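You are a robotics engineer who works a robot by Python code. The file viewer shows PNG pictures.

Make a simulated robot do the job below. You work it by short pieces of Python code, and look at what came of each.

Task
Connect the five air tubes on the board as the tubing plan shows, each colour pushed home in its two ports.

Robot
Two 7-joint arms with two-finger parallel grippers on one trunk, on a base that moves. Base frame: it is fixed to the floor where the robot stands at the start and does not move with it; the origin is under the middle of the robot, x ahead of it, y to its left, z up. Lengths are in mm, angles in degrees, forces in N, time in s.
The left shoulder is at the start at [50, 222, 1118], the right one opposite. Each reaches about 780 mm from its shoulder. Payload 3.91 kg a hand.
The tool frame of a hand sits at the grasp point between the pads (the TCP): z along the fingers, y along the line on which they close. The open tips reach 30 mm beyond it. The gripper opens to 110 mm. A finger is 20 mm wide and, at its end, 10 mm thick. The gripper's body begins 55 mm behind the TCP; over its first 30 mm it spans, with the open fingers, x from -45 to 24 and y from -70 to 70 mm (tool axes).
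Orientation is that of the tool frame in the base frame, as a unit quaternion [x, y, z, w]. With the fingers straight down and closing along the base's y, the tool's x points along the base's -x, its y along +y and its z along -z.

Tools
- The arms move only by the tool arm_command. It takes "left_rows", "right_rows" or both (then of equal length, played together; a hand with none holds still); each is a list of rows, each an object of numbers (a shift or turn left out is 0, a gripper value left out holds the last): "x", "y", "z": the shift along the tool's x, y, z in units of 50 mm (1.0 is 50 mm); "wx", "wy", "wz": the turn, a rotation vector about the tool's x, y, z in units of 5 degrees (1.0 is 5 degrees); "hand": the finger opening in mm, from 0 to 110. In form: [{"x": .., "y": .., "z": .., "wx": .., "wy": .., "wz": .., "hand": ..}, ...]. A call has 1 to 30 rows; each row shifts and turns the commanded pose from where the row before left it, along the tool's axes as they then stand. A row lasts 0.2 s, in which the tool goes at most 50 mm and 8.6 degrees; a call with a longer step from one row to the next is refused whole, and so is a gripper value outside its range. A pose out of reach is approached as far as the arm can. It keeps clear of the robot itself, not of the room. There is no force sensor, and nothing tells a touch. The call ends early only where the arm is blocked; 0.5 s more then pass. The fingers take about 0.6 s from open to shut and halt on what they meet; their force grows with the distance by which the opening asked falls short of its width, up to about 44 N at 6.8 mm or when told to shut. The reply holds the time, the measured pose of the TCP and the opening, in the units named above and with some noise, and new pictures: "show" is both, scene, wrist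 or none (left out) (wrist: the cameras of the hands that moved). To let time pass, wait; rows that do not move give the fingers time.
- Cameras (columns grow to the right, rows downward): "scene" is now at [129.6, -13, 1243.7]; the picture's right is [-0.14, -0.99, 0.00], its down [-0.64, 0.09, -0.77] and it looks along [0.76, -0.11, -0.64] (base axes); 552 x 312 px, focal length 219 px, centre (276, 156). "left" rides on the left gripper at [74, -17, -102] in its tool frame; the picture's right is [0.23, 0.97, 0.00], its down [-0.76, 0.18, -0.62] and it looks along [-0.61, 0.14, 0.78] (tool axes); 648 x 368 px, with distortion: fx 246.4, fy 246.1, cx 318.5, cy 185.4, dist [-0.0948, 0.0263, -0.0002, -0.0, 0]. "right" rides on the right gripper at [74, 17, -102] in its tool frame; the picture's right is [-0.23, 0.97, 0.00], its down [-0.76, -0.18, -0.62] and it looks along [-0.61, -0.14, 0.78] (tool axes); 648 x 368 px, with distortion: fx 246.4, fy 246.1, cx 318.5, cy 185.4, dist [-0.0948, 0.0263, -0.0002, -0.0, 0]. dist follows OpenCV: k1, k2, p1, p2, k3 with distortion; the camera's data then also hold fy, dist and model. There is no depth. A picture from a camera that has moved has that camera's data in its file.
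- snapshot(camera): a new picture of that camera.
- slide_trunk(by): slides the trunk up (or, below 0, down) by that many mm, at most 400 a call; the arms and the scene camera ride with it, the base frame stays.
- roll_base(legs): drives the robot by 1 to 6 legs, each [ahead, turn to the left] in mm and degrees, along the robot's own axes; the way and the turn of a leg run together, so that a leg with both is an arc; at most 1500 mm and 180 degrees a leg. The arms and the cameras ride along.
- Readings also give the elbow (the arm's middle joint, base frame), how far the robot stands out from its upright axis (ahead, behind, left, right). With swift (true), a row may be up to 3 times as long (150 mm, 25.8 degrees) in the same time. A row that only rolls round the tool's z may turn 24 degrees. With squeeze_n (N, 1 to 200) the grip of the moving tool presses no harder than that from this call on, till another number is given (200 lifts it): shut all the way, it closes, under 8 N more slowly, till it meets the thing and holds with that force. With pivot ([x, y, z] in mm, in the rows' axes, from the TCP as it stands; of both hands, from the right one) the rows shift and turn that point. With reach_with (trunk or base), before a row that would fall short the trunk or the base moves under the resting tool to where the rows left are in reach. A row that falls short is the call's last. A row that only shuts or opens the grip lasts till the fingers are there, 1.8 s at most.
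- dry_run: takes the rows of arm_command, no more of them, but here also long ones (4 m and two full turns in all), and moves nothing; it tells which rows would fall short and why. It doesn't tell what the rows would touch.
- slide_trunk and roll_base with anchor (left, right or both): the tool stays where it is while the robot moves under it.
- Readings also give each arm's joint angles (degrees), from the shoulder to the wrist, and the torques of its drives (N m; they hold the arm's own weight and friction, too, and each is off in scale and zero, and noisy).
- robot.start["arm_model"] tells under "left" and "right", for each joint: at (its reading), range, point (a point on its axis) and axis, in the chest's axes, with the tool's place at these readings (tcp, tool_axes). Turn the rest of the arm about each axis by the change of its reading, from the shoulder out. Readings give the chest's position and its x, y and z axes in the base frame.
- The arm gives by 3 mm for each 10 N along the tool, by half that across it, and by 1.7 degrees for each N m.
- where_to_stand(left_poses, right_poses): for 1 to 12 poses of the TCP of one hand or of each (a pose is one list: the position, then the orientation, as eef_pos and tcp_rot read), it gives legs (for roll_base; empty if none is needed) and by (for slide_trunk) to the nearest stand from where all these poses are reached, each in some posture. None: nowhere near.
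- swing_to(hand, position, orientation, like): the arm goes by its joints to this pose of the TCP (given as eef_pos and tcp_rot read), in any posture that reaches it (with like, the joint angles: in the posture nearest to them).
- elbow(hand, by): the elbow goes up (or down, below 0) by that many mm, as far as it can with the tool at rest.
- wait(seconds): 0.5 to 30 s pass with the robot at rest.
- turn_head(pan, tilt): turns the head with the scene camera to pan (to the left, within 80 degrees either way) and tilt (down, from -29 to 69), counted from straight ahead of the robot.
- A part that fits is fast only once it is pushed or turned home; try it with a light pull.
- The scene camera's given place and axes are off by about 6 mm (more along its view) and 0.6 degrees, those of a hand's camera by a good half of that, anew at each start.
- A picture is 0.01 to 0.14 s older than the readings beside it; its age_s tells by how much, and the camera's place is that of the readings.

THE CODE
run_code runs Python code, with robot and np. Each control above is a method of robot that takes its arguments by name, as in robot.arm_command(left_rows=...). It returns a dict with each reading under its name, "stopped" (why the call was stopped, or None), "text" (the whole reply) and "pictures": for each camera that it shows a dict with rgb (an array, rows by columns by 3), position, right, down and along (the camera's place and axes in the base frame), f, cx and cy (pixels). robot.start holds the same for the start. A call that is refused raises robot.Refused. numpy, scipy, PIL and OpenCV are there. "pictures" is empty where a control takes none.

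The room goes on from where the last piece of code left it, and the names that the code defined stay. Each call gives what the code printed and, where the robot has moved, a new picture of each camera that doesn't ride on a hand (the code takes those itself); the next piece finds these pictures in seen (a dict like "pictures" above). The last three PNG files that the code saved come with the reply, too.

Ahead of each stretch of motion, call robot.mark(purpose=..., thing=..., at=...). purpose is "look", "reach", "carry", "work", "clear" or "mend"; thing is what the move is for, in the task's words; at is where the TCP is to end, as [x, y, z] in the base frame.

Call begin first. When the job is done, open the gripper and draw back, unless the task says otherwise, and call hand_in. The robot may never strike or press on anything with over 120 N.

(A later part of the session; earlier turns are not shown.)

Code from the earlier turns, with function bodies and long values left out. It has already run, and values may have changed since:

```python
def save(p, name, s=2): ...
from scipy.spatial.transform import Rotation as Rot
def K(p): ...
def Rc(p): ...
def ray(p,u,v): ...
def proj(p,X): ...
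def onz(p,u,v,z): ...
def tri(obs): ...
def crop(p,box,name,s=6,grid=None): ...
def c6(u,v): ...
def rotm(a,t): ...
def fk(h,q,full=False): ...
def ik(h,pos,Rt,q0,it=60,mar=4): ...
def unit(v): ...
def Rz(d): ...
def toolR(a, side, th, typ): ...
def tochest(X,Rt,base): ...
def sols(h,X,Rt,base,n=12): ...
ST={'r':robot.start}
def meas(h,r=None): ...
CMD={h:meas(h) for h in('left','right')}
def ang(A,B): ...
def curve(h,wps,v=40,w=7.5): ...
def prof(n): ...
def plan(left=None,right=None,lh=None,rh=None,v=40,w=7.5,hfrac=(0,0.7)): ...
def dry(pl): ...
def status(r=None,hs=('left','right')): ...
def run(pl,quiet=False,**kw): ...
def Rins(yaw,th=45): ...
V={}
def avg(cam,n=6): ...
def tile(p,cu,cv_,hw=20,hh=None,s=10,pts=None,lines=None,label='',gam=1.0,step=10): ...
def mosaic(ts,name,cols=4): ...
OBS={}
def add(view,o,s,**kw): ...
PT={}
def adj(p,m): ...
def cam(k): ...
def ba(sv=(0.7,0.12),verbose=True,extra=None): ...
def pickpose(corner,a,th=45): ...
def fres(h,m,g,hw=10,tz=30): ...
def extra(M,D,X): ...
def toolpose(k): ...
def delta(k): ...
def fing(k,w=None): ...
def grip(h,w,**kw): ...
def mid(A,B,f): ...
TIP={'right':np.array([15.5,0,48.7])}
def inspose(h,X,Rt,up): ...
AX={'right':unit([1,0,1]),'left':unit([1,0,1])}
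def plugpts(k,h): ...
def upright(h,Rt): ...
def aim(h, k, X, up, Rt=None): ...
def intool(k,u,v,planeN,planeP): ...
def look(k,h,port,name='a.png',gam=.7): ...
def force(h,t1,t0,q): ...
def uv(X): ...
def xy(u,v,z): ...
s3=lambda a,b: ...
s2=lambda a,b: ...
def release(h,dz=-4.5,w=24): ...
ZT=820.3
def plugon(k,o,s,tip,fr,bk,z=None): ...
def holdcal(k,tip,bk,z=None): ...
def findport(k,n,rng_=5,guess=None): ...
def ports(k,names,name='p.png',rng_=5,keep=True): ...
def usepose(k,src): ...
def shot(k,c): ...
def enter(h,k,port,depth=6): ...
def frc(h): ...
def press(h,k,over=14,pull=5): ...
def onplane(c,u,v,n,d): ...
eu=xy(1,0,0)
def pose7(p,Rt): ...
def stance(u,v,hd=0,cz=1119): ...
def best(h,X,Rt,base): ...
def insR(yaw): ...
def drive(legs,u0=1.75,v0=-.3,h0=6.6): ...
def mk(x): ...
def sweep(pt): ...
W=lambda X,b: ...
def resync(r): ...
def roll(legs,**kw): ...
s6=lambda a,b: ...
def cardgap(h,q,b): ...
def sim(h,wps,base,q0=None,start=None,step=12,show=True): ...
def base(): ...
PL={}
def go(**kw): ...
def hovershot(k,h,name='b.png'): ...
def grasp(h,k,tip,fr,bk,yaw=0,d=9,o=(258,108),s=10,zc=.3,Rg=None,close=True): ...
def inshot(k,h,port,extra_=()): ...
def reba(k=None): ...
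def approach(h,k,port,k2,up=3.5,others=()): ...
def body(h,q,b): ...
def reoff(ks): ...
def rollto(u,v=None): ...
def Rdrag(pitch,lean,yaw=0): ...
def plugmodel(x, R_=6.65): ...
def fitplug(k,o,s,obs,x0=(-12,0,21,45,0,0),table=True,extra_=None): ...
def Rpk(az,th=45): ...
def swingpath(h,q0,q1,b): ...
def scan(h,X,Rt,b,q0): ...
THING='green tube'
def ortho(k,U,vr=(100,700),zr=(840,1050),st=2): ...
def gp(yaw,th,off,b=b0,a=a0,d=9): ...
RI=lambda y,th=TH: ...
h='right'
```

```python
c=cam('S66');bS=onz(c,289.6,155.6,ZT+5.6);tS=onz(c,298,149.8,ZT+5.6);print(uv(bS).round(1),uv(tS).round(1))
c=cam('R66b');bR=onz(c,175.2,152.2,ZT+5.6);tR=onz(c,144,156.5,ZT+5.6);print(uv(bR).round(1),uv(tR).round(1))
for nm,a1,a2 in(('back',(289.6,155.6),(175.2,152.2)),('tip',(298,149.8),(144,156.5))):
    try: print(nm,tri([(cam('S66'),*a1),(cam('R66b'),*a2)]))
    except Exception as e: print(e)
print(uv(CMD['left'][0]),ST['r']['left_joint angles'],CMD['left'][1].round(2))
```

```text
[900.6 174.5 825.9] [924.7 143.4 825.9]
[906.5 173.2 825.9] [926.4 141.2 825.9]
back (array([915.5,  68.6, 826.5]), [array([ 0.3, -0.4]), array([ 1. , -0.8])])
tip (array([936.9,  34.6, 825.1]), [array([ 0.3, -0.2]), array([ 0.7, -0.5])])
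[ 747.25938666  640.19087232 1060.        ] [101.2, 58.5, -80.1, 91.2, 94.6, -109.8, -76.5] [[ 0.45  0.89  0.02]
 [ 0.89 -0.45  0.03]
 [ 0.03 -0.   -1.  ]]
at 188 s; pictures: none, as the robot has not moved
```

```python
bG=xy(901.5,173.4,826);aG=Rz(-54)@eu;PL['grnR']=(bG,aG)
FARb=base();NEARb=stance(76,304,0,1118)
for yw in(0,10):
    pg,Rg=pickpose([*(bG+aG*8)[:2],ZT+.3],Rz(yw)@aG)
    print('yaw',yw);q,_=sim('left',[(xy(810,400,1050),mid(CMD['left'][1],Rg,.65)),(pg+xy(-20,25,80),Rg),(pg+[0,0,28],Rg),(pg,Rg)],FARb)
    TIP['left']=TIP['right'].copy();AX['left']=AX['right'].copy()
    for y in(-15,-30):
        Ri=insR(y);ph=inspose('left',PT['B'],Ri,26)
        Rm=Rg@Rot.from_euler('z',-90,degrees=True).as_matrix()
        q2,_=sim('left',[(pg+xy(-20,20,80),Rg),(xy(790,250,1020),Rm),(xy(740,240,1020),Ri)],FARb,q0=q,start=(pg,Rg))
        sim('left',[(ph+[0,0,30],Ri),(ph-[0,0,45],Ri)],NEARb,q0=q2,start=(xy(740-217,240,1020),Ri))
```

```text
yaw 0
left [ 810.  400. 1050.] [95, 39, -79, 103, 78, -76, -122] worst 0.0 elb [ 586.  699. 1141.] card 290
left [878. 203. 929.] [93, 7, -106, 69, 90, -32, -168] worst 0.5 elb [ 641.  545. 1128.] card 136
left [898. 178. 877.] [88, -1, -111, 57, 90, -26, -168] worst 5.1 elb [ 640.  503. 1099.] card 107
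left [898. 178. 849.] [83, -1, -109, 54, 85, -25, -168] worst 6.3 elb [ 638.  502. 1076.] card 105
left [878. 198. 929.] [93, 6, -106, 68, 90, -32, -168] worst 5.0 elb [ 641.  541. 1127.] card 102
left [ 790.  250. 1020.] [106, 24, -102, 100, 81, -41, -59] worst 0.0 elb [ 614.  629. 1189.] card 129
left [ 740.  240. 1020.] [91, 10, -84, 110, 48, -90, 82] worst 0.0 elb [ 640.  560. 1124.] card 137
left [493. 235. 984.] [88, 9, -88, 115, 44, -92, 89] worst 0.0 elb [ 423.  552. 1106.] card 235
left [493. 235. 909.] [80, 9, -97, 113, 33, -87, 93] worst 0.1 elb [ 419.  552. 1067.] card 209
left [878. 198. 929.] [93, 6, -106, 68, 90, -32, -168] worst 5.0 elb [ 641.  541. 1127.] card 102
left [ 790.  250. 1020.] [106, 24, -102, 100, 81, -41, -59] worst 0.0 elb [ 614.  629. 1189.] card 129
left [ 740.  240. 1020.] [94, 17, -87, 113, 53, -75, 70] worst 0.0 elb [ 633.  595. 1138.] card 146
left [496. 240. 984.] [90, 17, -90, 118, 47, -77, 77] worst 0.0 elb [ 417.  594. 1120.] card 239
left [496. 240. 909.] [82, 17, -98, 116, 34, -72, 80] worst 0.1 elb [ 414.  592. 1076.] card 214
yaw 10
left [ 810.  400. 1050.] [96, 37, -80, 104, 75, -79, -114] worst 0.0 elb [ 590.  691. 1148.] card 287
left [876. 202. 929.] [83, 8, -90, 72, 63, -46, -151] worst 0.0 elb [ 639.  547. 1079.] card 126
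left [896. 177. 877.] [78, -1, -91, 57, 64, -40, -157] worst 0.1 elb [ 634.  503. 1053.] card 108
left [896. 177. 849.] [75, -2, -92, 54, 63, -37, -158] worst 0.0 elb [ 630.  497. 1038.] card 103
left [876. 197. 929.] [83, 7, -90, 71, 63, -46, -151] worst 0.0 elb [ 639.  542. 1079.] card 105
left [ 790.  250. 1020.] [77, 19, -68, 103, 56, -73, -55] worst 0.0 elb [ 625.  607. 1059.] card 120
left [ 740.  240. 1020.] [58, -2, -55, 110, 18, -110, 52] worst 0.0 elb [602. 498. 972.] card 137
left [493. 235. 984.] [53, -1, -60, 115, 13, -110, 56] worst 0.0 elb [370. 502. 948.] card 235
left [493. 235. 909.] [46, 4, -67, 113, 7, -100, 59] worst 0.1 elb [345. 528. 916.] card 209
left [876. 197. 929.] [83, 7, -90, 71, 63, -46, -151] worst 0.0 elb [ 639.  542. 1079.] card 105
left [ 790.  250. 1020.] [77, 19, -68, 103, 56, -73, -55] worst 0.0 elb [ 625.  607. 1059.] card 120
left [ 740.  240. 1020.] [59, 4, -53, 113, 30, -101, 43] worst 0.0 elb [606. 533. 975.] card 146
left [496. 240. 984.] [54, 6, -58, 118, 25, -100, 46] worst 0.0 elb [373. 543. 951.] card 239
left [496. 240. 909.] [46, 11, -65, 116, 17, -89, 47] worst 0.1 elb [344. 565. 919.] card 214
at 188 s; pictures: none, as the robot has not moved
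```

```python
h='right';p0,R0=CMD[h]
pk=xy(590,40,1060)
sim(h,[(p0-R0[:,2]*38+[0,0,8],R0),(pk,R0)],base())
robot.mark(purpose='clear',thing=THING,at=(p0-R0[:,2]*38+[0,0,8]).tolist())
release(h,dz=-3.5,w=26)
go(right=[(CMD[h][0]-R0[:,2]*40+[0,0,12],None)],v=25)
shot('R67',h);save(V['R67'],'a.png')
```

```text
right [654. 166. 953.] [110, 71, -119, 140, -112, 36, -152] worst 6.5 elb [ 454. -194. 1147.] card 46
right [ 590.   40. 1060.] [25, 50, 27, 140, -77, 111, -168] worst 29.9 elb [ 437. -153.  959.] card 52
4 rows: every row is in reach
right [667.6  88.  955.2] err [-0.1 -0.8 -0.1] rot [ 0.37  0.24 -0.06] w 25.8 q [113, 72, -122, 142, -116, 36, -148] elb [420, -245, 1149]
t 189.9 chest [326.0, 267.5, 1118.4] base [326.2, 265.7, -6.5] stopped None
at 190 s; pictures: scene, a.png
```

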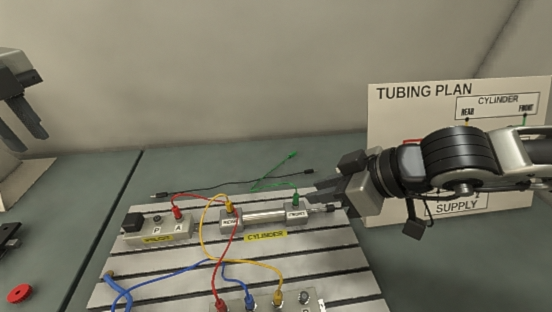

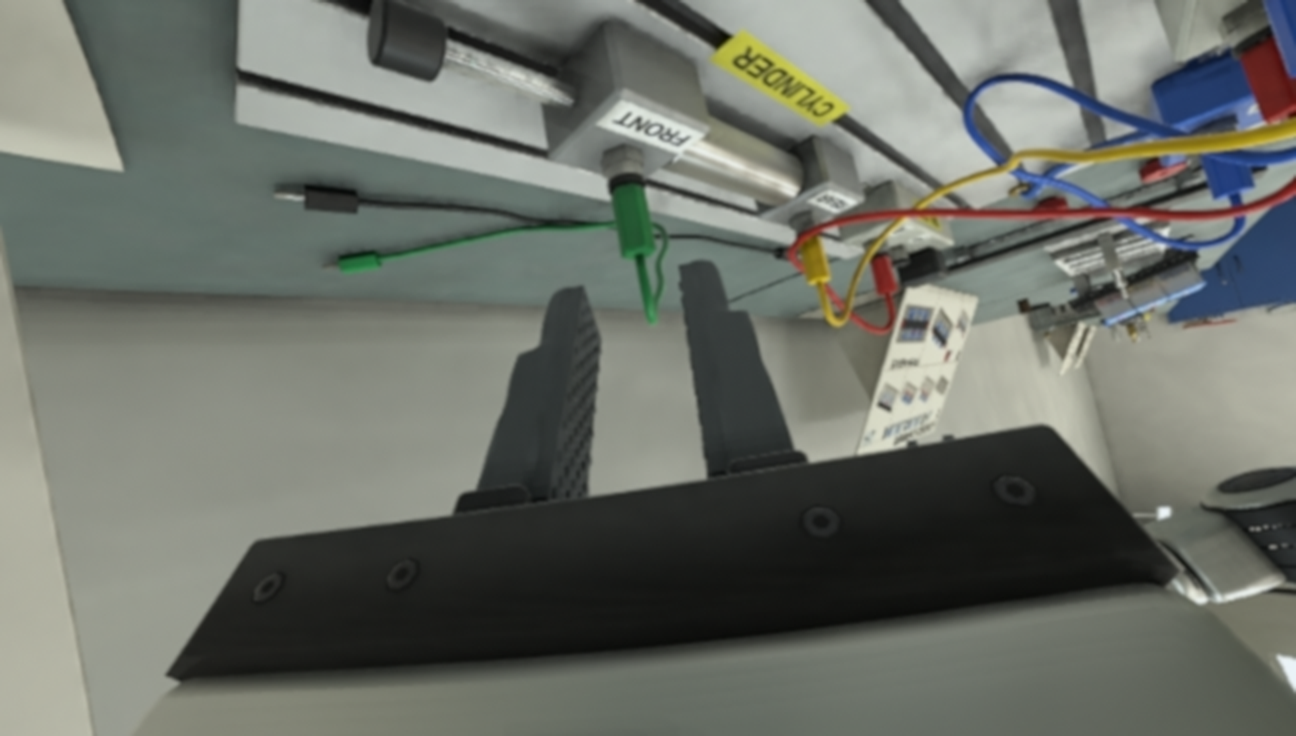

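```python
for yaw,rl in((80,0),(80,40),(75,60)):
    Rp=insR(yaw)@Rot.from_euler('z',rl,degrees=True).as_matrix();print(yaw,rl)
    sim('right',[(xy(645,130,1020),mid(CMD['right'][1],Rp,.5)),(xy(590,30,1070),Rp)],base())
pg,Rg=pickpose([*(bG+aG*8)[:2],ZT+.3],Rz(12)@aG)
sim('left',[(xy(810,400,1050),mid(CMD['left'][1],Rg,.65)),(pg+xy(-20,25,80),Rg),(pg+[0,0,28],Rg),(pg,Rg)],base())
```

```text
80 0
right [ 645.  130. 1020.] [147, 67, -143, 140, -87, 34, -168] worst 26.1 elb [ 427. -189. 1215.] card 52
right [ 590.   30. 1070.] [37, 50, 18, 138, -62, 111, -168] worst 66.0 elb [ 470. -152.  982.] card 82
80 40
right [ 645.  130. 1020.] [33, 65, -15, 135, -85, 76, -168] worst 5.7 elb [ 433. -186. 1019.] card 53
right [ 590.   30. 1070.] [19, 54, 26, 126, -63, 109, -167] worst 0.1 elb [ 415. -166.  967.] card 75
75 60
right [ 645.  130. 1020.] [121, 81, -112, 136, -74, 50, -160] worst 5.9 elb [ 405. -210. 1146.] card 53
right [ 590.   30. 1070.] [128, 101, -104, 128, -50, 79, -162] worst 0.0 elb [ 316. -215. 1091.] card 75
left [ 810.  400. 1050.] [96, 37, -81, 104, 74, -79, -113] worst 0.0 elb [ 590.  689. 1149.] card 286
left [876. 201. 929.] [83, 7, -90, 73, 61, -47, -147] worst 0.0 elb [ 638.  544. 1082.] card 124
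left [896. 176. 877.] [78, -1, -92, 57, 61, -40, -153] worst 0.1 elb [ 633.  501. 1055.] card 108
left [896. 176. 849.] [75, -2, -93, 54, 60, -37, -153] worst 0.0 elb [ 629.  495. 1040.] card 104
at 190 s; pictures: none, as the robot has not moved
```

```python
Rp=insR(72)@Rot.from_euler('z',85,degrees=True).as_matrix()
wr=[(xy(650,135,1020),mid(CMD['right'][1],Rp,.5)),(xy(600,40,1070),Rp)]
q,w_=sim('right',wr,base())
assert w_<3
robot.mark(purpose='reach',thing=THING,at=pg.tolist())
go(right=wr,left=[(xy(810,400,1050),mid(CMD['left'][1],Rg,.65)),(pg+xy(-20,25,85),Rg),(pg+[0,0,28],Rg)],lh=32,v=38)
hovershot('L68','left');save(V['L68'],'a.png')
```

```text
right [ 650.  135. 1020.] [120, 79, -112, 136, -76, 49, -143] worst 5.9 elb [ 414. -207. 1151.] card 54
right [ 600.   40. 1070.] [128, 99, -104, 129, -52, 75, -132] worst 0.0 elb [ 323. -216. 1096.] card 73
Traceback (most recent call last):
  File "code128", line 4, in <module>
    assert w_<3
           ^^^^
AssertionError
at 190 s; pictures: none, as the robot has not moved
```

```python
robot.mark(purpose='reach',thing=THING,at=pg.tolist())
go(right=wr,left=[(xy(810,400,1050),mid(CMD['left'][1],Rg,.65)),(pg+xy(-20,25,85),Rg),(pg+[0,0,28],Rg)],lh=32,v=38)
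hovershot('L68','left');save(V['L68'],'a.png')
```

```text
20 rows: every row is in reach
left [908.7  69.9 878.2] err [-1.3 -2.4  1.3] rot [ 0.06  0.18 -0.13] w 31.8 q [78, -1, -91, 58, 61, -41, -153] elb [687, 424, 1053]
right [ 600.8  -29.2 1071. ] err [0.2 0.  1. ] rot [0.43 0.25 0.05] w 25.8 q [129, 100, -105, 129, -51, 76, -132] elb [296, -251, 1093]
t 194.3 chest [326.8, 267.6, 1118.0] base [326.1, 265.8, -6.5] stopped None
at 194 s; pictures: scene, b.png, a.png
```

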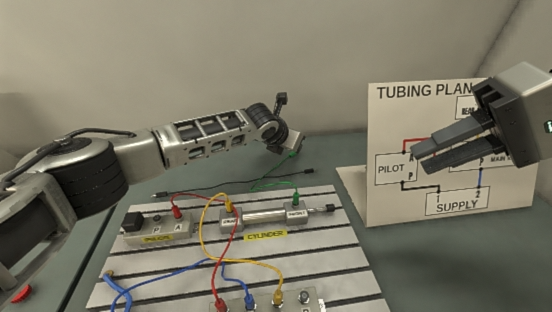

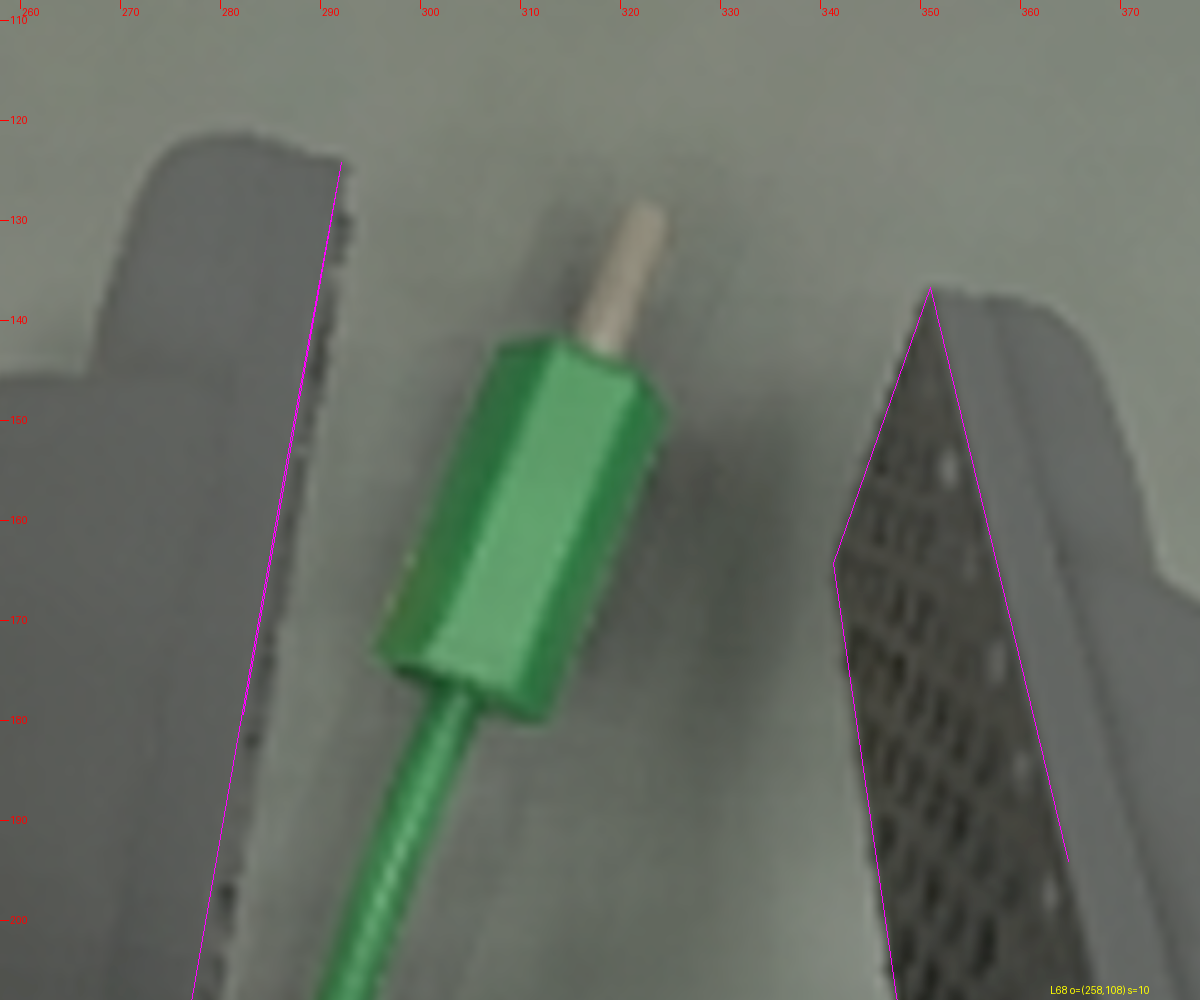

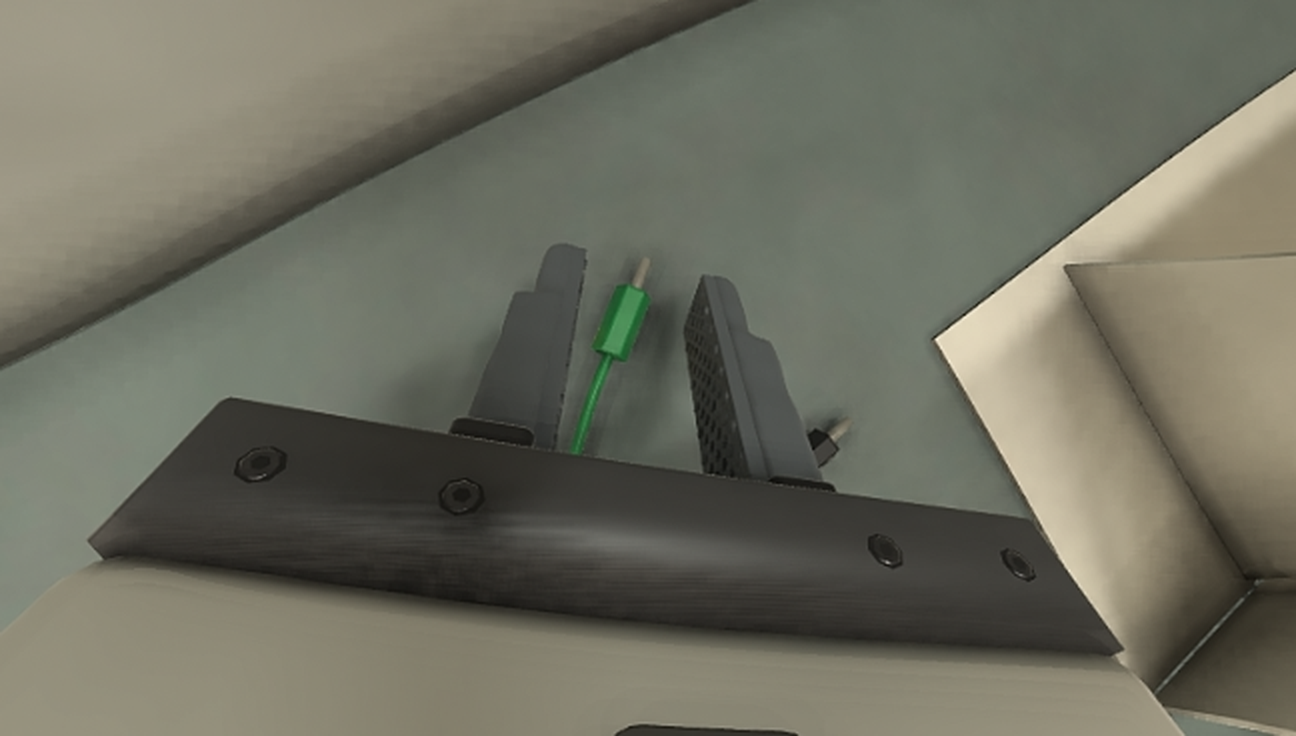

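```python
h='left'
grasp(h,'L68',(651,207),(586,383),(461,687),yaw=9,d=8.5)
```

```text
tip [933.4  35.9 825.9] back [914.8  68.6 825.9] sleeve 23.6 stem 14.0 dir -60.5
delta [-0.9 -0.6  0.8]
4 rows: every row is in reach
left [910.4  70.2 850.4] err [-0.4 -2.5  2.1] rot [ 0.14  0.17 -0.09] w 31.8 q [74, -2, -91, 54, 64, -37, -160] elb [680, 419, 1037]
t 195.5 chest [326.9, 267.6, 1117.9] base [326.1, 265.7, -6.5] stopped None
left [910.5  70.4 850.3] err [-0.3 -2.3  2. ] rot [ 0.14  0.17 -0.09] w 11.8 q [74, -2, -91, 54, 64, -37, -160] elb [680, 419, 1037]
t 196.1 chest [326.8, 267.6, 1117.9] base [326.1, 265.7, -6.5] stopped None
at 196 s; pictures: scene, b.png
```

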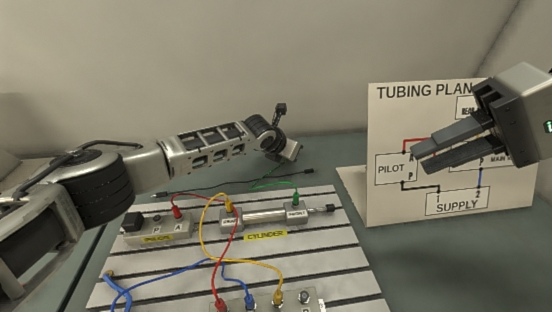

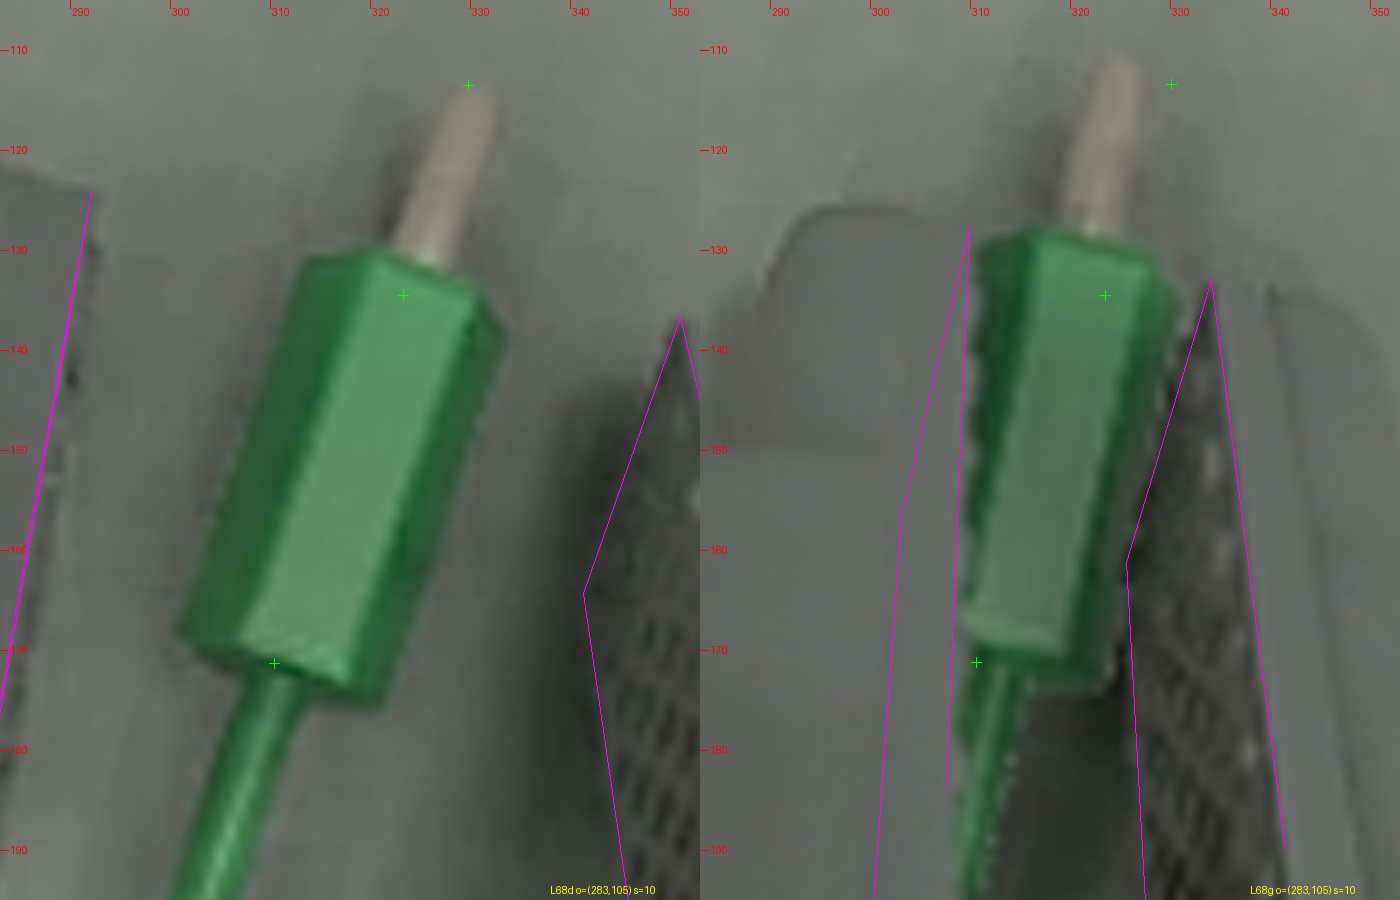

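```python
holdcal('L68g',(324.8,111.6),(313.3,171.0))
pg,Rg=CMD[h];rz=lambda R_,d:R_@Rot.from_euler('z',d,degrees=True).as_matrix()
for y in(-15,-30,-40):
  for z in(1040,1080):
    Ri=upright(h,insR(y));ph=inspose(h,PT['B'],Ri,26);print('yaw',y,'z',z)
    q2,_=sim(h,[(pg+xy(-20,15,90),Rg),(xy(815,220,z),rz(Rg,-90)),(xy(745,235,z),Ri)],base())
    sim(h,[(ph+[0,0,30],Ri),(ph-[0,0,45],Ri)],NEARb,q0=q2,start=(xy(745-217,235,z),Ri))
```

```text
TIP [14.24  0.88 46.98] back [-12.07  -0.13  20.76] len 37.2 [0.708 0.027 0.706]
yaw -15 z 1040
left [876. 192. 938.] [83, 6, -88, 71, 64, -47, -153] worst 0.1 elb [ 639.  538. 1082.] card 104
left [ 815.  220. 1040.] [81, 13, -68, 92, 58, -71, -59] worst 0.0 elb [ 635.  573. 1077.] card 108
left [ 745.  235. 1040.] [62, -3, -54, 108, 22, -110, 54] worst 0.0 elb [612. 496. 991.] card 137
left [493. 235. 981.] [54, 0, -62, 115, 16, -109, 59] worst 0.1 elb [373. 511. 952.] card 236
left [493. 235. 906.] [47, 5, -69, 113, 9, -98, 62] worst 0.1 elb [349. 535. 920.] card 208
yaw -15 z 1080
left [876. 192. 938.] [83, 6, -88, 71, 64, -47, -153] worst 0.1 elb [ 639.  538. 1082.] card 104
left [ 815.  220. 1080.] [86, 12, -66, 90, 63, -74, -60] worst 0.0 elb [ 638.  569. 1104.] card 109
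left [ 745.  235. 1080.] [72, -1, -55, 106, 31, -111, 59] worst 0.0 elb [ 630.  502. 1038.] card 137
left [493. 235. 981.] [60, 3, -66, 115, 22, -106, 66] worst 0.1 elb [389. 525. 977.] card 237
left [493. 235. 906.] [53, 7, -74, 113, 14, -97, 68] worst 0.1 elb [367. 545. 944.] card 208
yaw -30 z 1040
left [876. 192. 938.] [83, 6, -88, 71, 64, -47, -153] worst 0.1 elb [ 639.  538. 1082.] card 104
left [ 815.  220. 1040.] [81, 13, -68, 92, 58, -71, -59] worst 0.0 elb [ 635.  573. 1077.] card 108
left [ 745.  235. 1040.] [63, 4, -53, 111, 34, -100, 44] worst 0.0 elb [615. 531. 994.] card 136
left [496. 240. 981.] [55, 8, -59, 119, 27, -98, 48] worst 0.1 elb [374. 551. 954.] card 240
left [496. 240. 906.] [47, 12, -66, 116, 19, -87, 49] worst 0.1 elb [346. 572. 922.] card 213
yaw -30 z 1080
left [876. 192. 938.] [83, 6, -88, 71, 64, -47, -153] worst 0.1 elb [ 639.  538. 1082.] card 104
left [ 815.  220. 1080.] [86, 12, -66, 90, 63, -74, -60] worst 0.0 elb [ 638.  569. 1104.] card 109
left [ 745.  235. 1080.] [72, 5, -53, 109, 41, -101, 48] worst 0.0 elb [ 631.  534. 1037.] card 136
left [496. 240. 981.] [59, 10, -63, 119, 30, -95, 53] worst 0.1 elb [385. 563. 974.] card 242
left [496. 240. 906.] [51, 14, -70, 116, 21, -85, 54] worst 0.1 elb [359. 581. 941.] card 213
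yaw -40 z 1040
left [876. 192. 938.] [83, 6, -88, 71, 64, -47, -153] worst 0.1 elb [ 639.  538. 1082.] card 104
left [ 815.  220. 1040.] [81, 13, -68, 92, 58, -71, -59] worst 0.0 elb [ 635.  573. 1077.] card 108
left [ 745.  235. 1040.] [64, 8, -52, 111, 42, -93, 36] worst 0.0 elb [615. 551. 998.] card 136
left [498. 244. 981.] [55, 12, -57, 119, 35, -90, 39] worst 0.1 elb [373. 574. 958.] card 244
left [498. 244. 906.] [47, 16, -63, 117, 27, -80, 38] worst 0.1 elb [343. 592. 925.] card 217
yaw -40 z 1080
left [876. 192. 938.] [83, 6, -88, 71, 64, -47, -153] worst 0.1 elb [ 639.  538. 1082.] card 104
left [ 815.  220. 1080.] [86, 12, -66, 90, 63, -74, -60] worst 0.0 elb [ 638.  569. 1104.] card 109
left [ 745.  235. 1080.] [72, 8, -52, 109, 49, -94, 39] worst 0.0 elb [ 630.  553. 1039.] card 136
left [498. 244. 981.] [59, 15, -61, 119, 38, -87, 43] worst 0.2 elb [381. 585. 975.] card 246
left [498. 244. 906.] [51, 18, -67, 117, 29, -78, 42] worst 0.1 elb [354. 601. 941.] card 217
at 196 s; pictures: none, as the robot has not moved
```

```python
holdcal('L68g',(324.8,111.6),(313.3,171.0),z=ZT+5.0)
Ri=upright(h,insR(-25));ph=inspose(h,PT['B'],Ri,26)
robot.mark(purpose='carry',thing=THING,at=ph.tolist())
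go(left=[(pg+xy(-20,15,100),Rg),(xy(815,220,1075),rz(Rg,-90)),(xy(745,235,1080),Ri)],v=38)
shot('S69','scene');save(V['S69'],'a.png',3)
```

```text
TIP [14.01  0.96 47.59] back [-12.42  -0.06  21.26] len 37.3 [0.708 0.027 0.706]
31 rows: every row is in reach
left [ 767.4  145.7 1081.2] err [ 0.3 -2.1  1.2] rot [-0.13  0.15  0.25] w 11.8 q [75, 4, -56, 108, 41, -103, 54] elb [687, 451, 1050]
t 203.3 chest [326.8, 267.7, 1118.4] base [326.1, 265.8, -6.5] stopped None
at 203 s; pictures: scene, a.png
```

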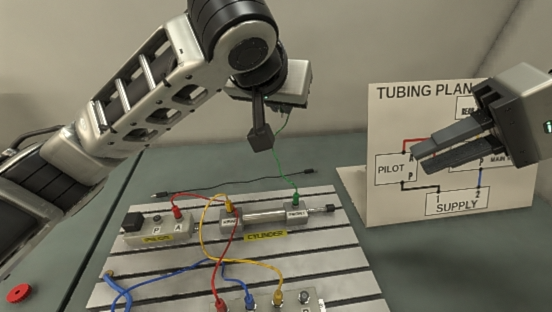

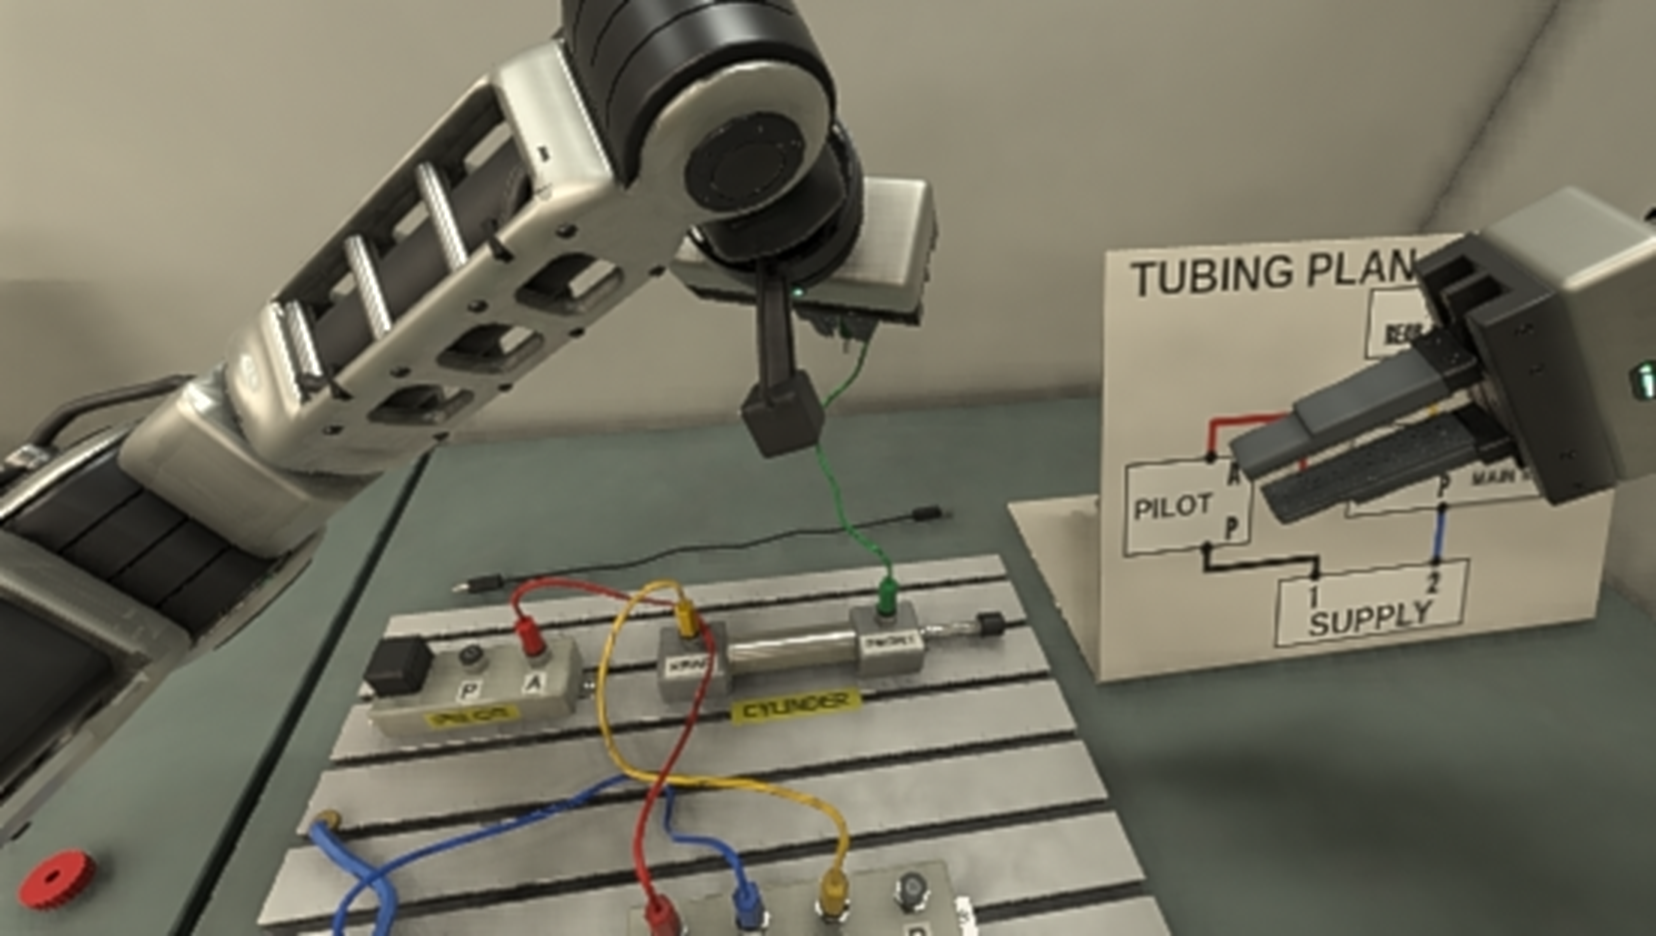

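```python
ks=rollto(76);print(ks);save(V[ks[0]],'a.png')
Ri=upright(h,insR(-25));ph=inspose(h,PT['B'],Ri,26)
sim(h,[(ph+[0,0,30],Ri),(ph,Ri),(ph-[0,0,45],Ri)],base())
```

```text
left [ 551.8  171.6 1081.3] err [ 1.1 -2.   1.3] rot [ 0.04  0.21 -0.13] w 11.8 q [75, 4, -56, 107, 41, -103, 54] elb [475, 480, 1049]
right [ 385.9   -3.9 1070.4] err [0.7 0.4 0.4] rot [ 0.42  0.21 -0.15] w 25.8 q [132, 100, -108, 129, -52, 76, -132] elb [85, -228, 1092]
t 205.4 chest [109.8, 291.2, 1117.5] base [106.2, 290.8, -6.2] stopped None
base uv [ 75.6 301.9   0. ] heading rel 0.4
offset [ 0.7 -0.7  0. ] yaw -0.08
['Lr39', 'Rr39']
left [494. 239. 981.] [62, 9, -67, 118, 30, -97, 60] worst 0.1 elb [390. 557. 987.] card 241
left [494. 239. 951.] [59, 11, -70, 118, 26, -94, 61] worst 0.0 elb [382. 565. 973.] card 229
left [494. 239. 906.] [55, 13, -74, 116, 21, -88, 62] worst 0.0 elb [368. 574. 953.] card 212
at 205 s; pictures: scene, a.png
```

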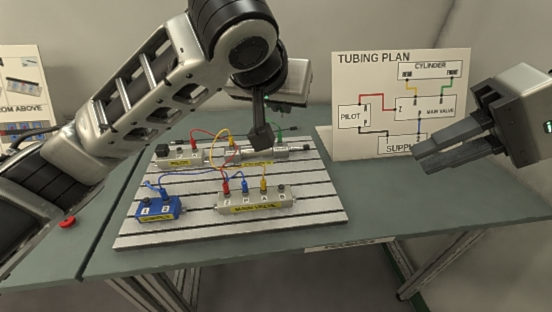

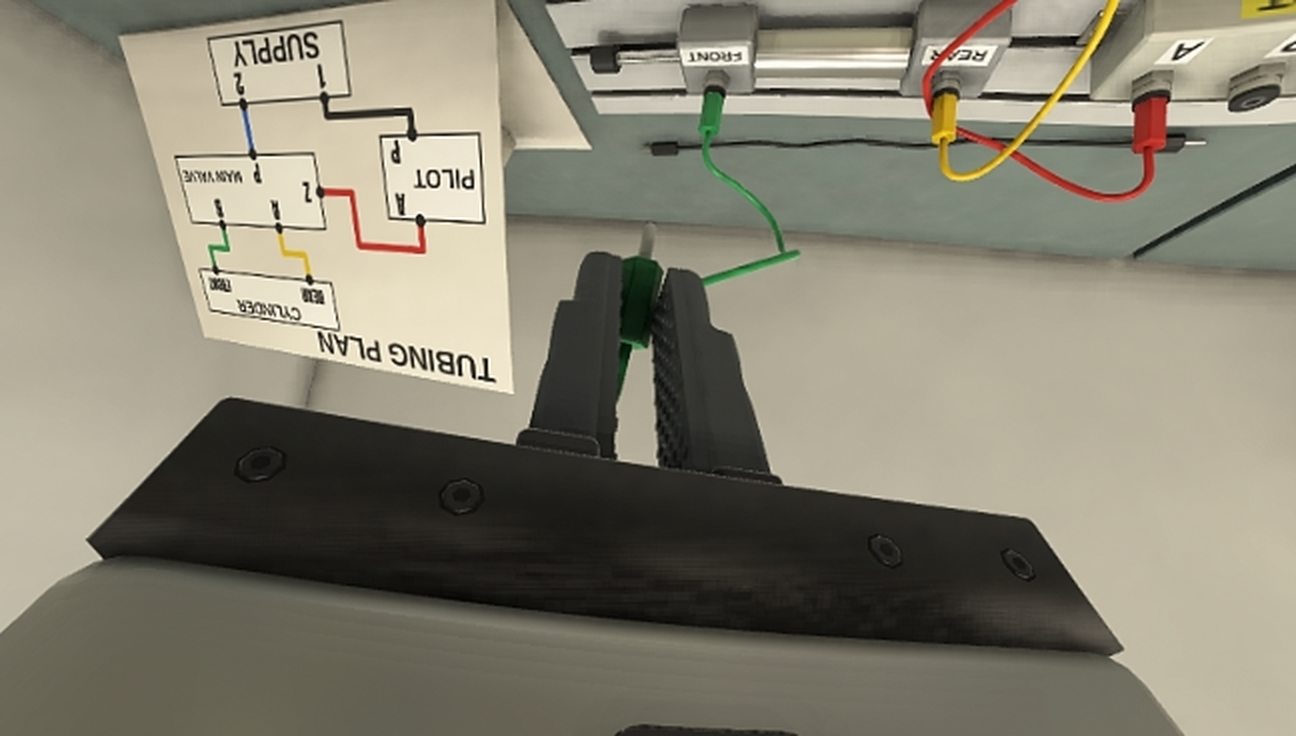

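```python
go(left=[(ph+xy(4,0,35),Ri),(ph,Ri)],v=30)
inshot('L70',h,'B')
```

```text
6 rows: every row is in reach
left [517.7 178.6 953.4] err [-0.7 -1.7  2.3] rot [0.04 0.21 0.17] w 11.8 q [59, 10, -69, 117, 26, -94, 60] elb [445, 512, 973]
t 207.7 chest [109.3, 291.2, 1117.5] base [105.8, 290.8, -6.2] stopped None
B [334.   72.5] score 51.0 d [0.5 0.5]
at 208 s; pictures: scene, a.png, b.png, p.png
```

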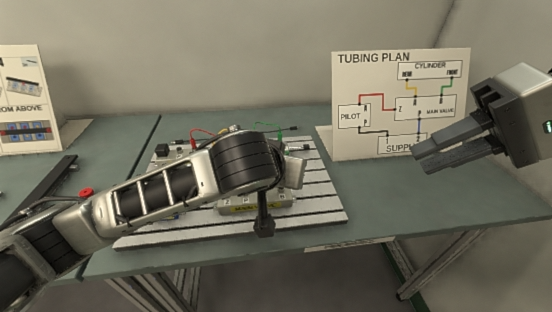

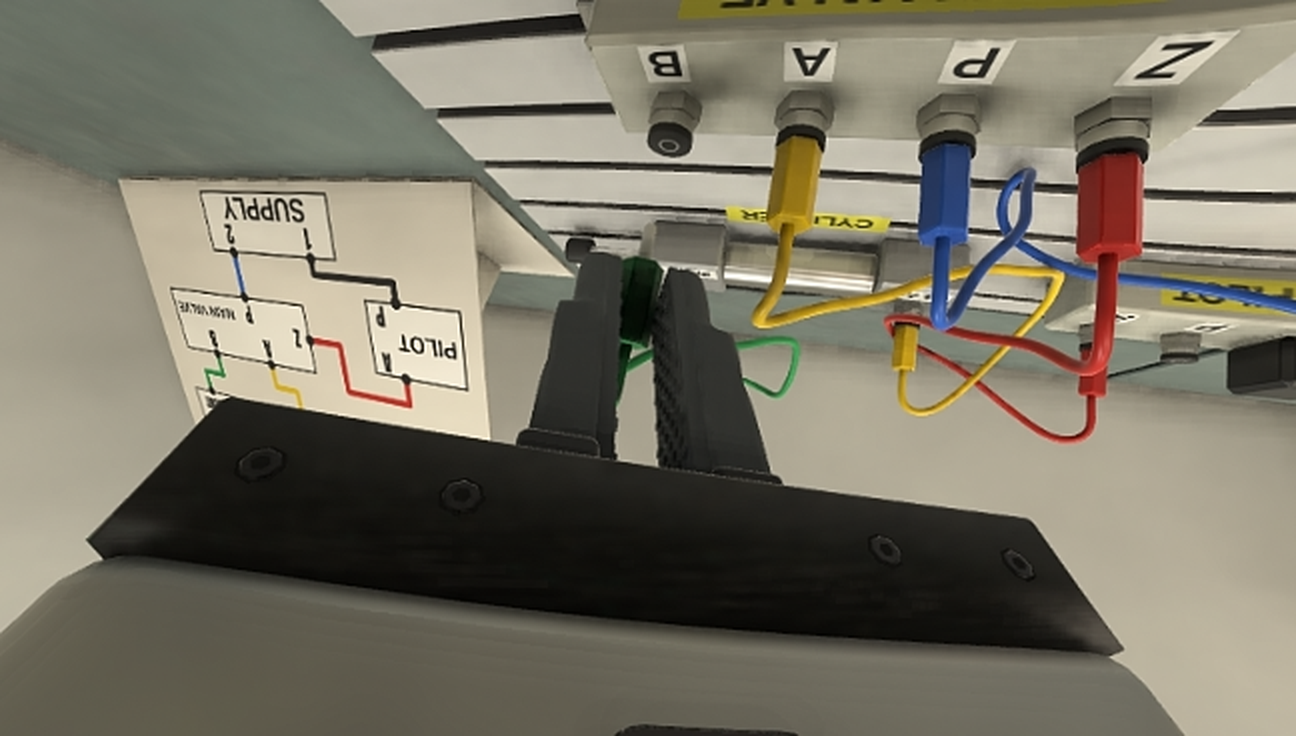

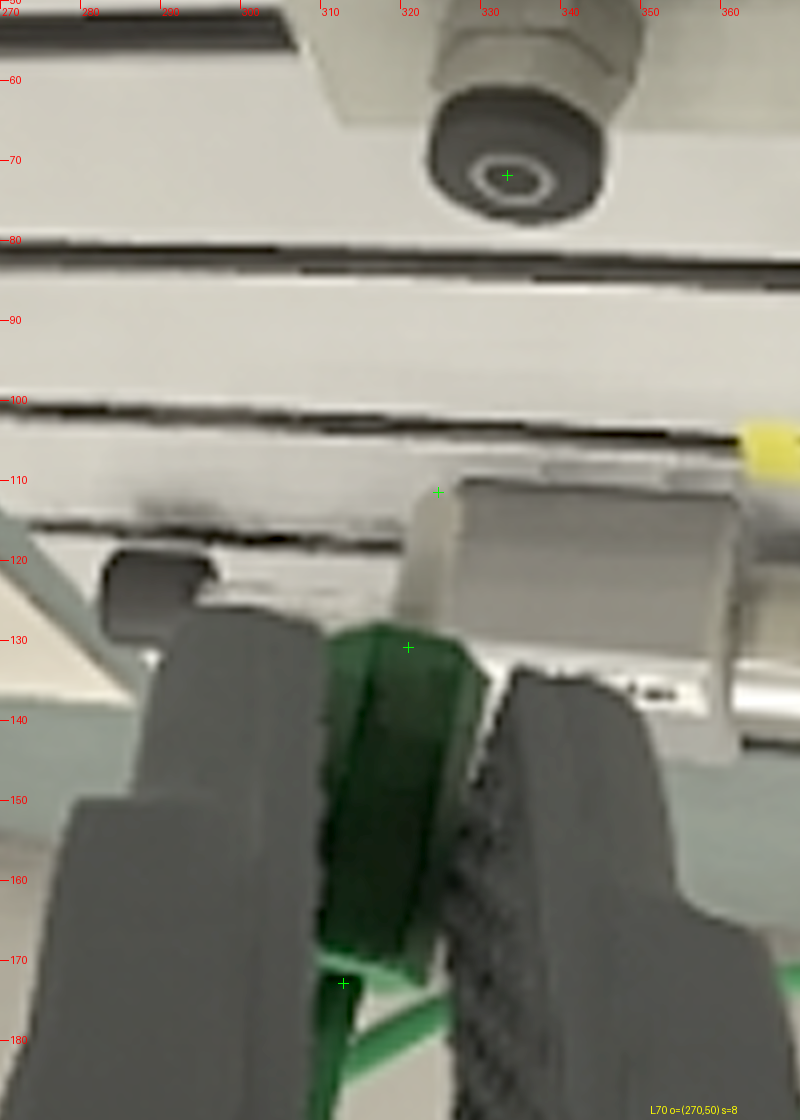

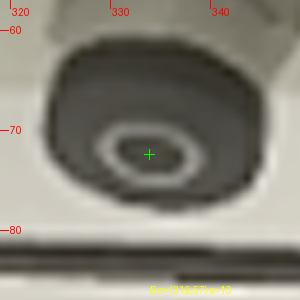

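```python
OBS[('L70','B')]=(334.0,72.5);V['L70']['sv']=(1.0,.25);reba('L70')
approach(h,'L70','B','L71')
```

```text
L70 [-0.2  -0.17 -0.07  0.03 -0.03 -0.02]
3 rows: every row is in reach
left [519.4 179.1 930.4] err [ 0.5 -1.9  3. ] rot [0.03 0.33 0.17] w 11.8 q [58, 12, -72, 116, 24, -91, 61] elb [436, 521, 962]
t 208.5 chest [109.3, 291.2, 1117.1] base [105.8, 290.8, -6.2] stopped None
tip - port [0.4 0.  3.7] torques [9.68, -2.38, 7.05, 3.3, -0.77, 0.61, 0.02]
B [326.5 105.3] score 30.1 d [ 0.9 -0.4]
L71 [-0.38  0.15  0.06 -0.01 -0.03 -0.01]
tip-port [ 0.32 -0.43  3.99]
at 209 s; pictures: scene, b.png, p.png
```

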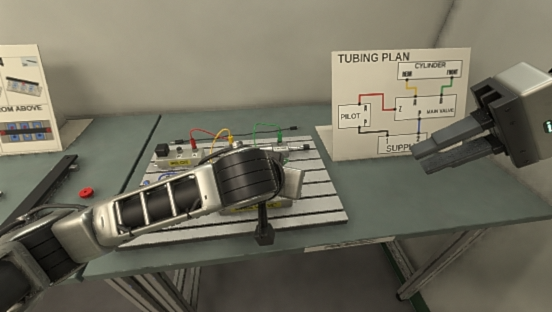

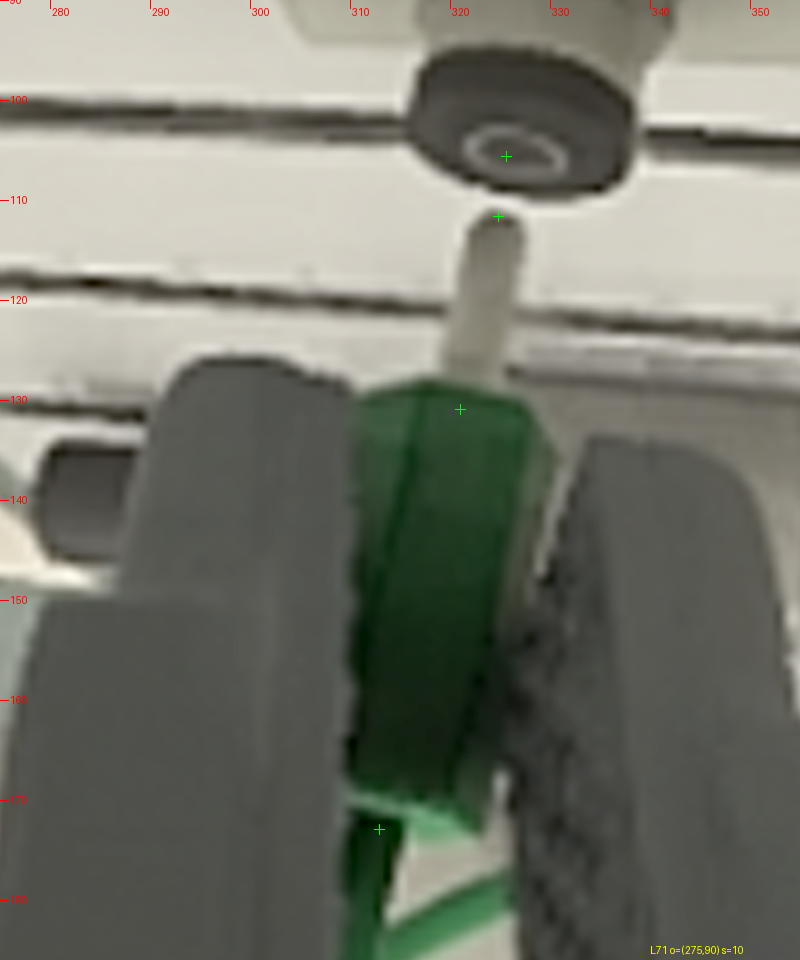

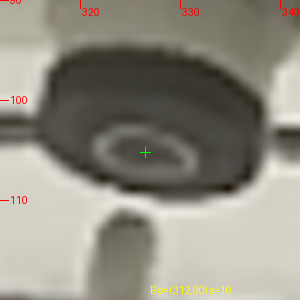

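```python
enter(h,'L71','B');look('L72',h,'B','b.png');print(frc(h))
```

```text
tip-port [ 0.32 -0.43  3.99]
left [518.2 179.8 920.7] err [-0.4 -1.7  3.3] rot [-0.39  0.02  0.03] w 11.8 q [56, 12, -72, 116, 22, -90, 61] elb [434, 524, 960]
t 209.5 chest [108.0, 293.0, 1116.7] base [105.8, 290.8, -6.2] stopped None
tip - port [-0.2  0.5 -5.7] torques [8.17, -0.57, 5.78, 2.54, -0.35, -0.22, -0.04]
[ 1.2 -3.4  3.2]
at 210 s; pictures: scene, b.png
```

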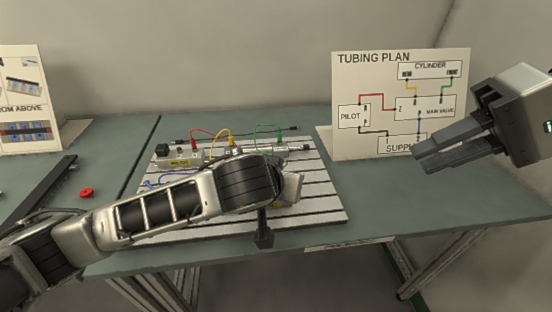

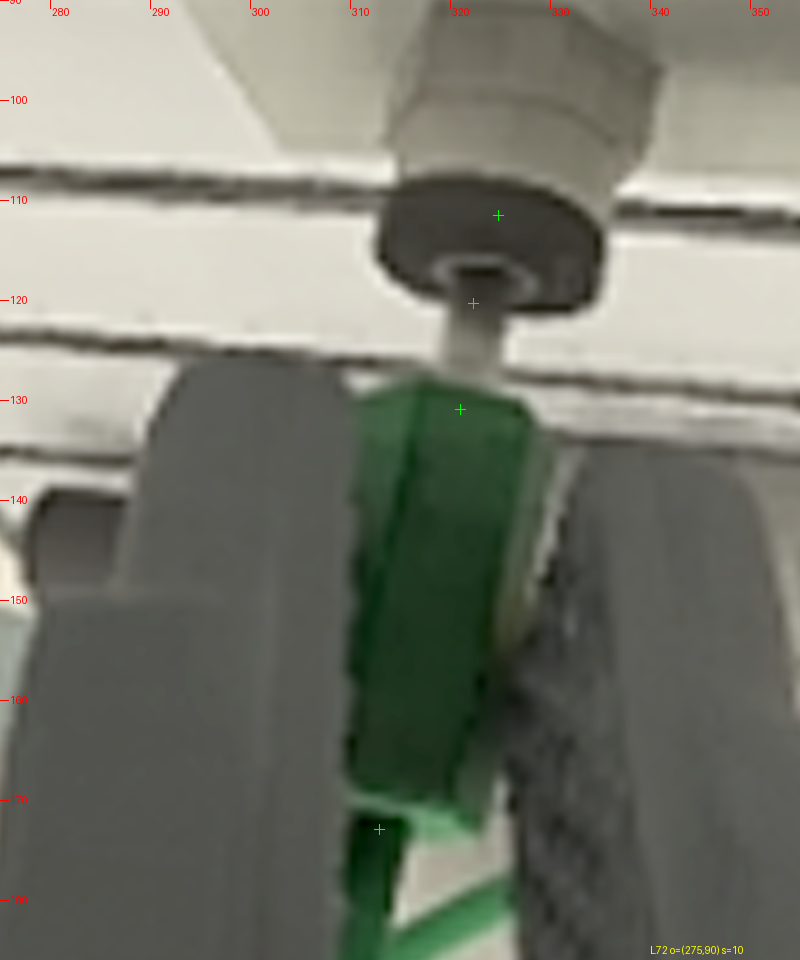

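```python
press(h,'L73',over=12,pull=5)
```

```text
left [518.4 179.7 912.4] err [-0.2 -1.8 15. ] rot [-1.01 -1.3   0.34] w 11.8 q [55, 13, -74, 116, 19, -88, 62] elb [431, 527, 952]
t 210.7 chest [107.2, 293.5, 1117.3] base [105.8, 290.9, -6.2] stopped None
press force [-0.6  1.6 25.9]
left [519.2 180.5 912.9] err [ 0.6 -1.  -1.5] rot [0.17 0.44 0.23] w 11.8 q [56, 12, -73, 116, 21, -89, 61] elb [433, 525, 955]
t 211.7 chest [109.4, 291.6, 1116.6] base [105.8, 290.8, -6.2] stopped None
pull force [ 4.  -2.  -8.2]
at 212 s; pictures: scene, a.png
```

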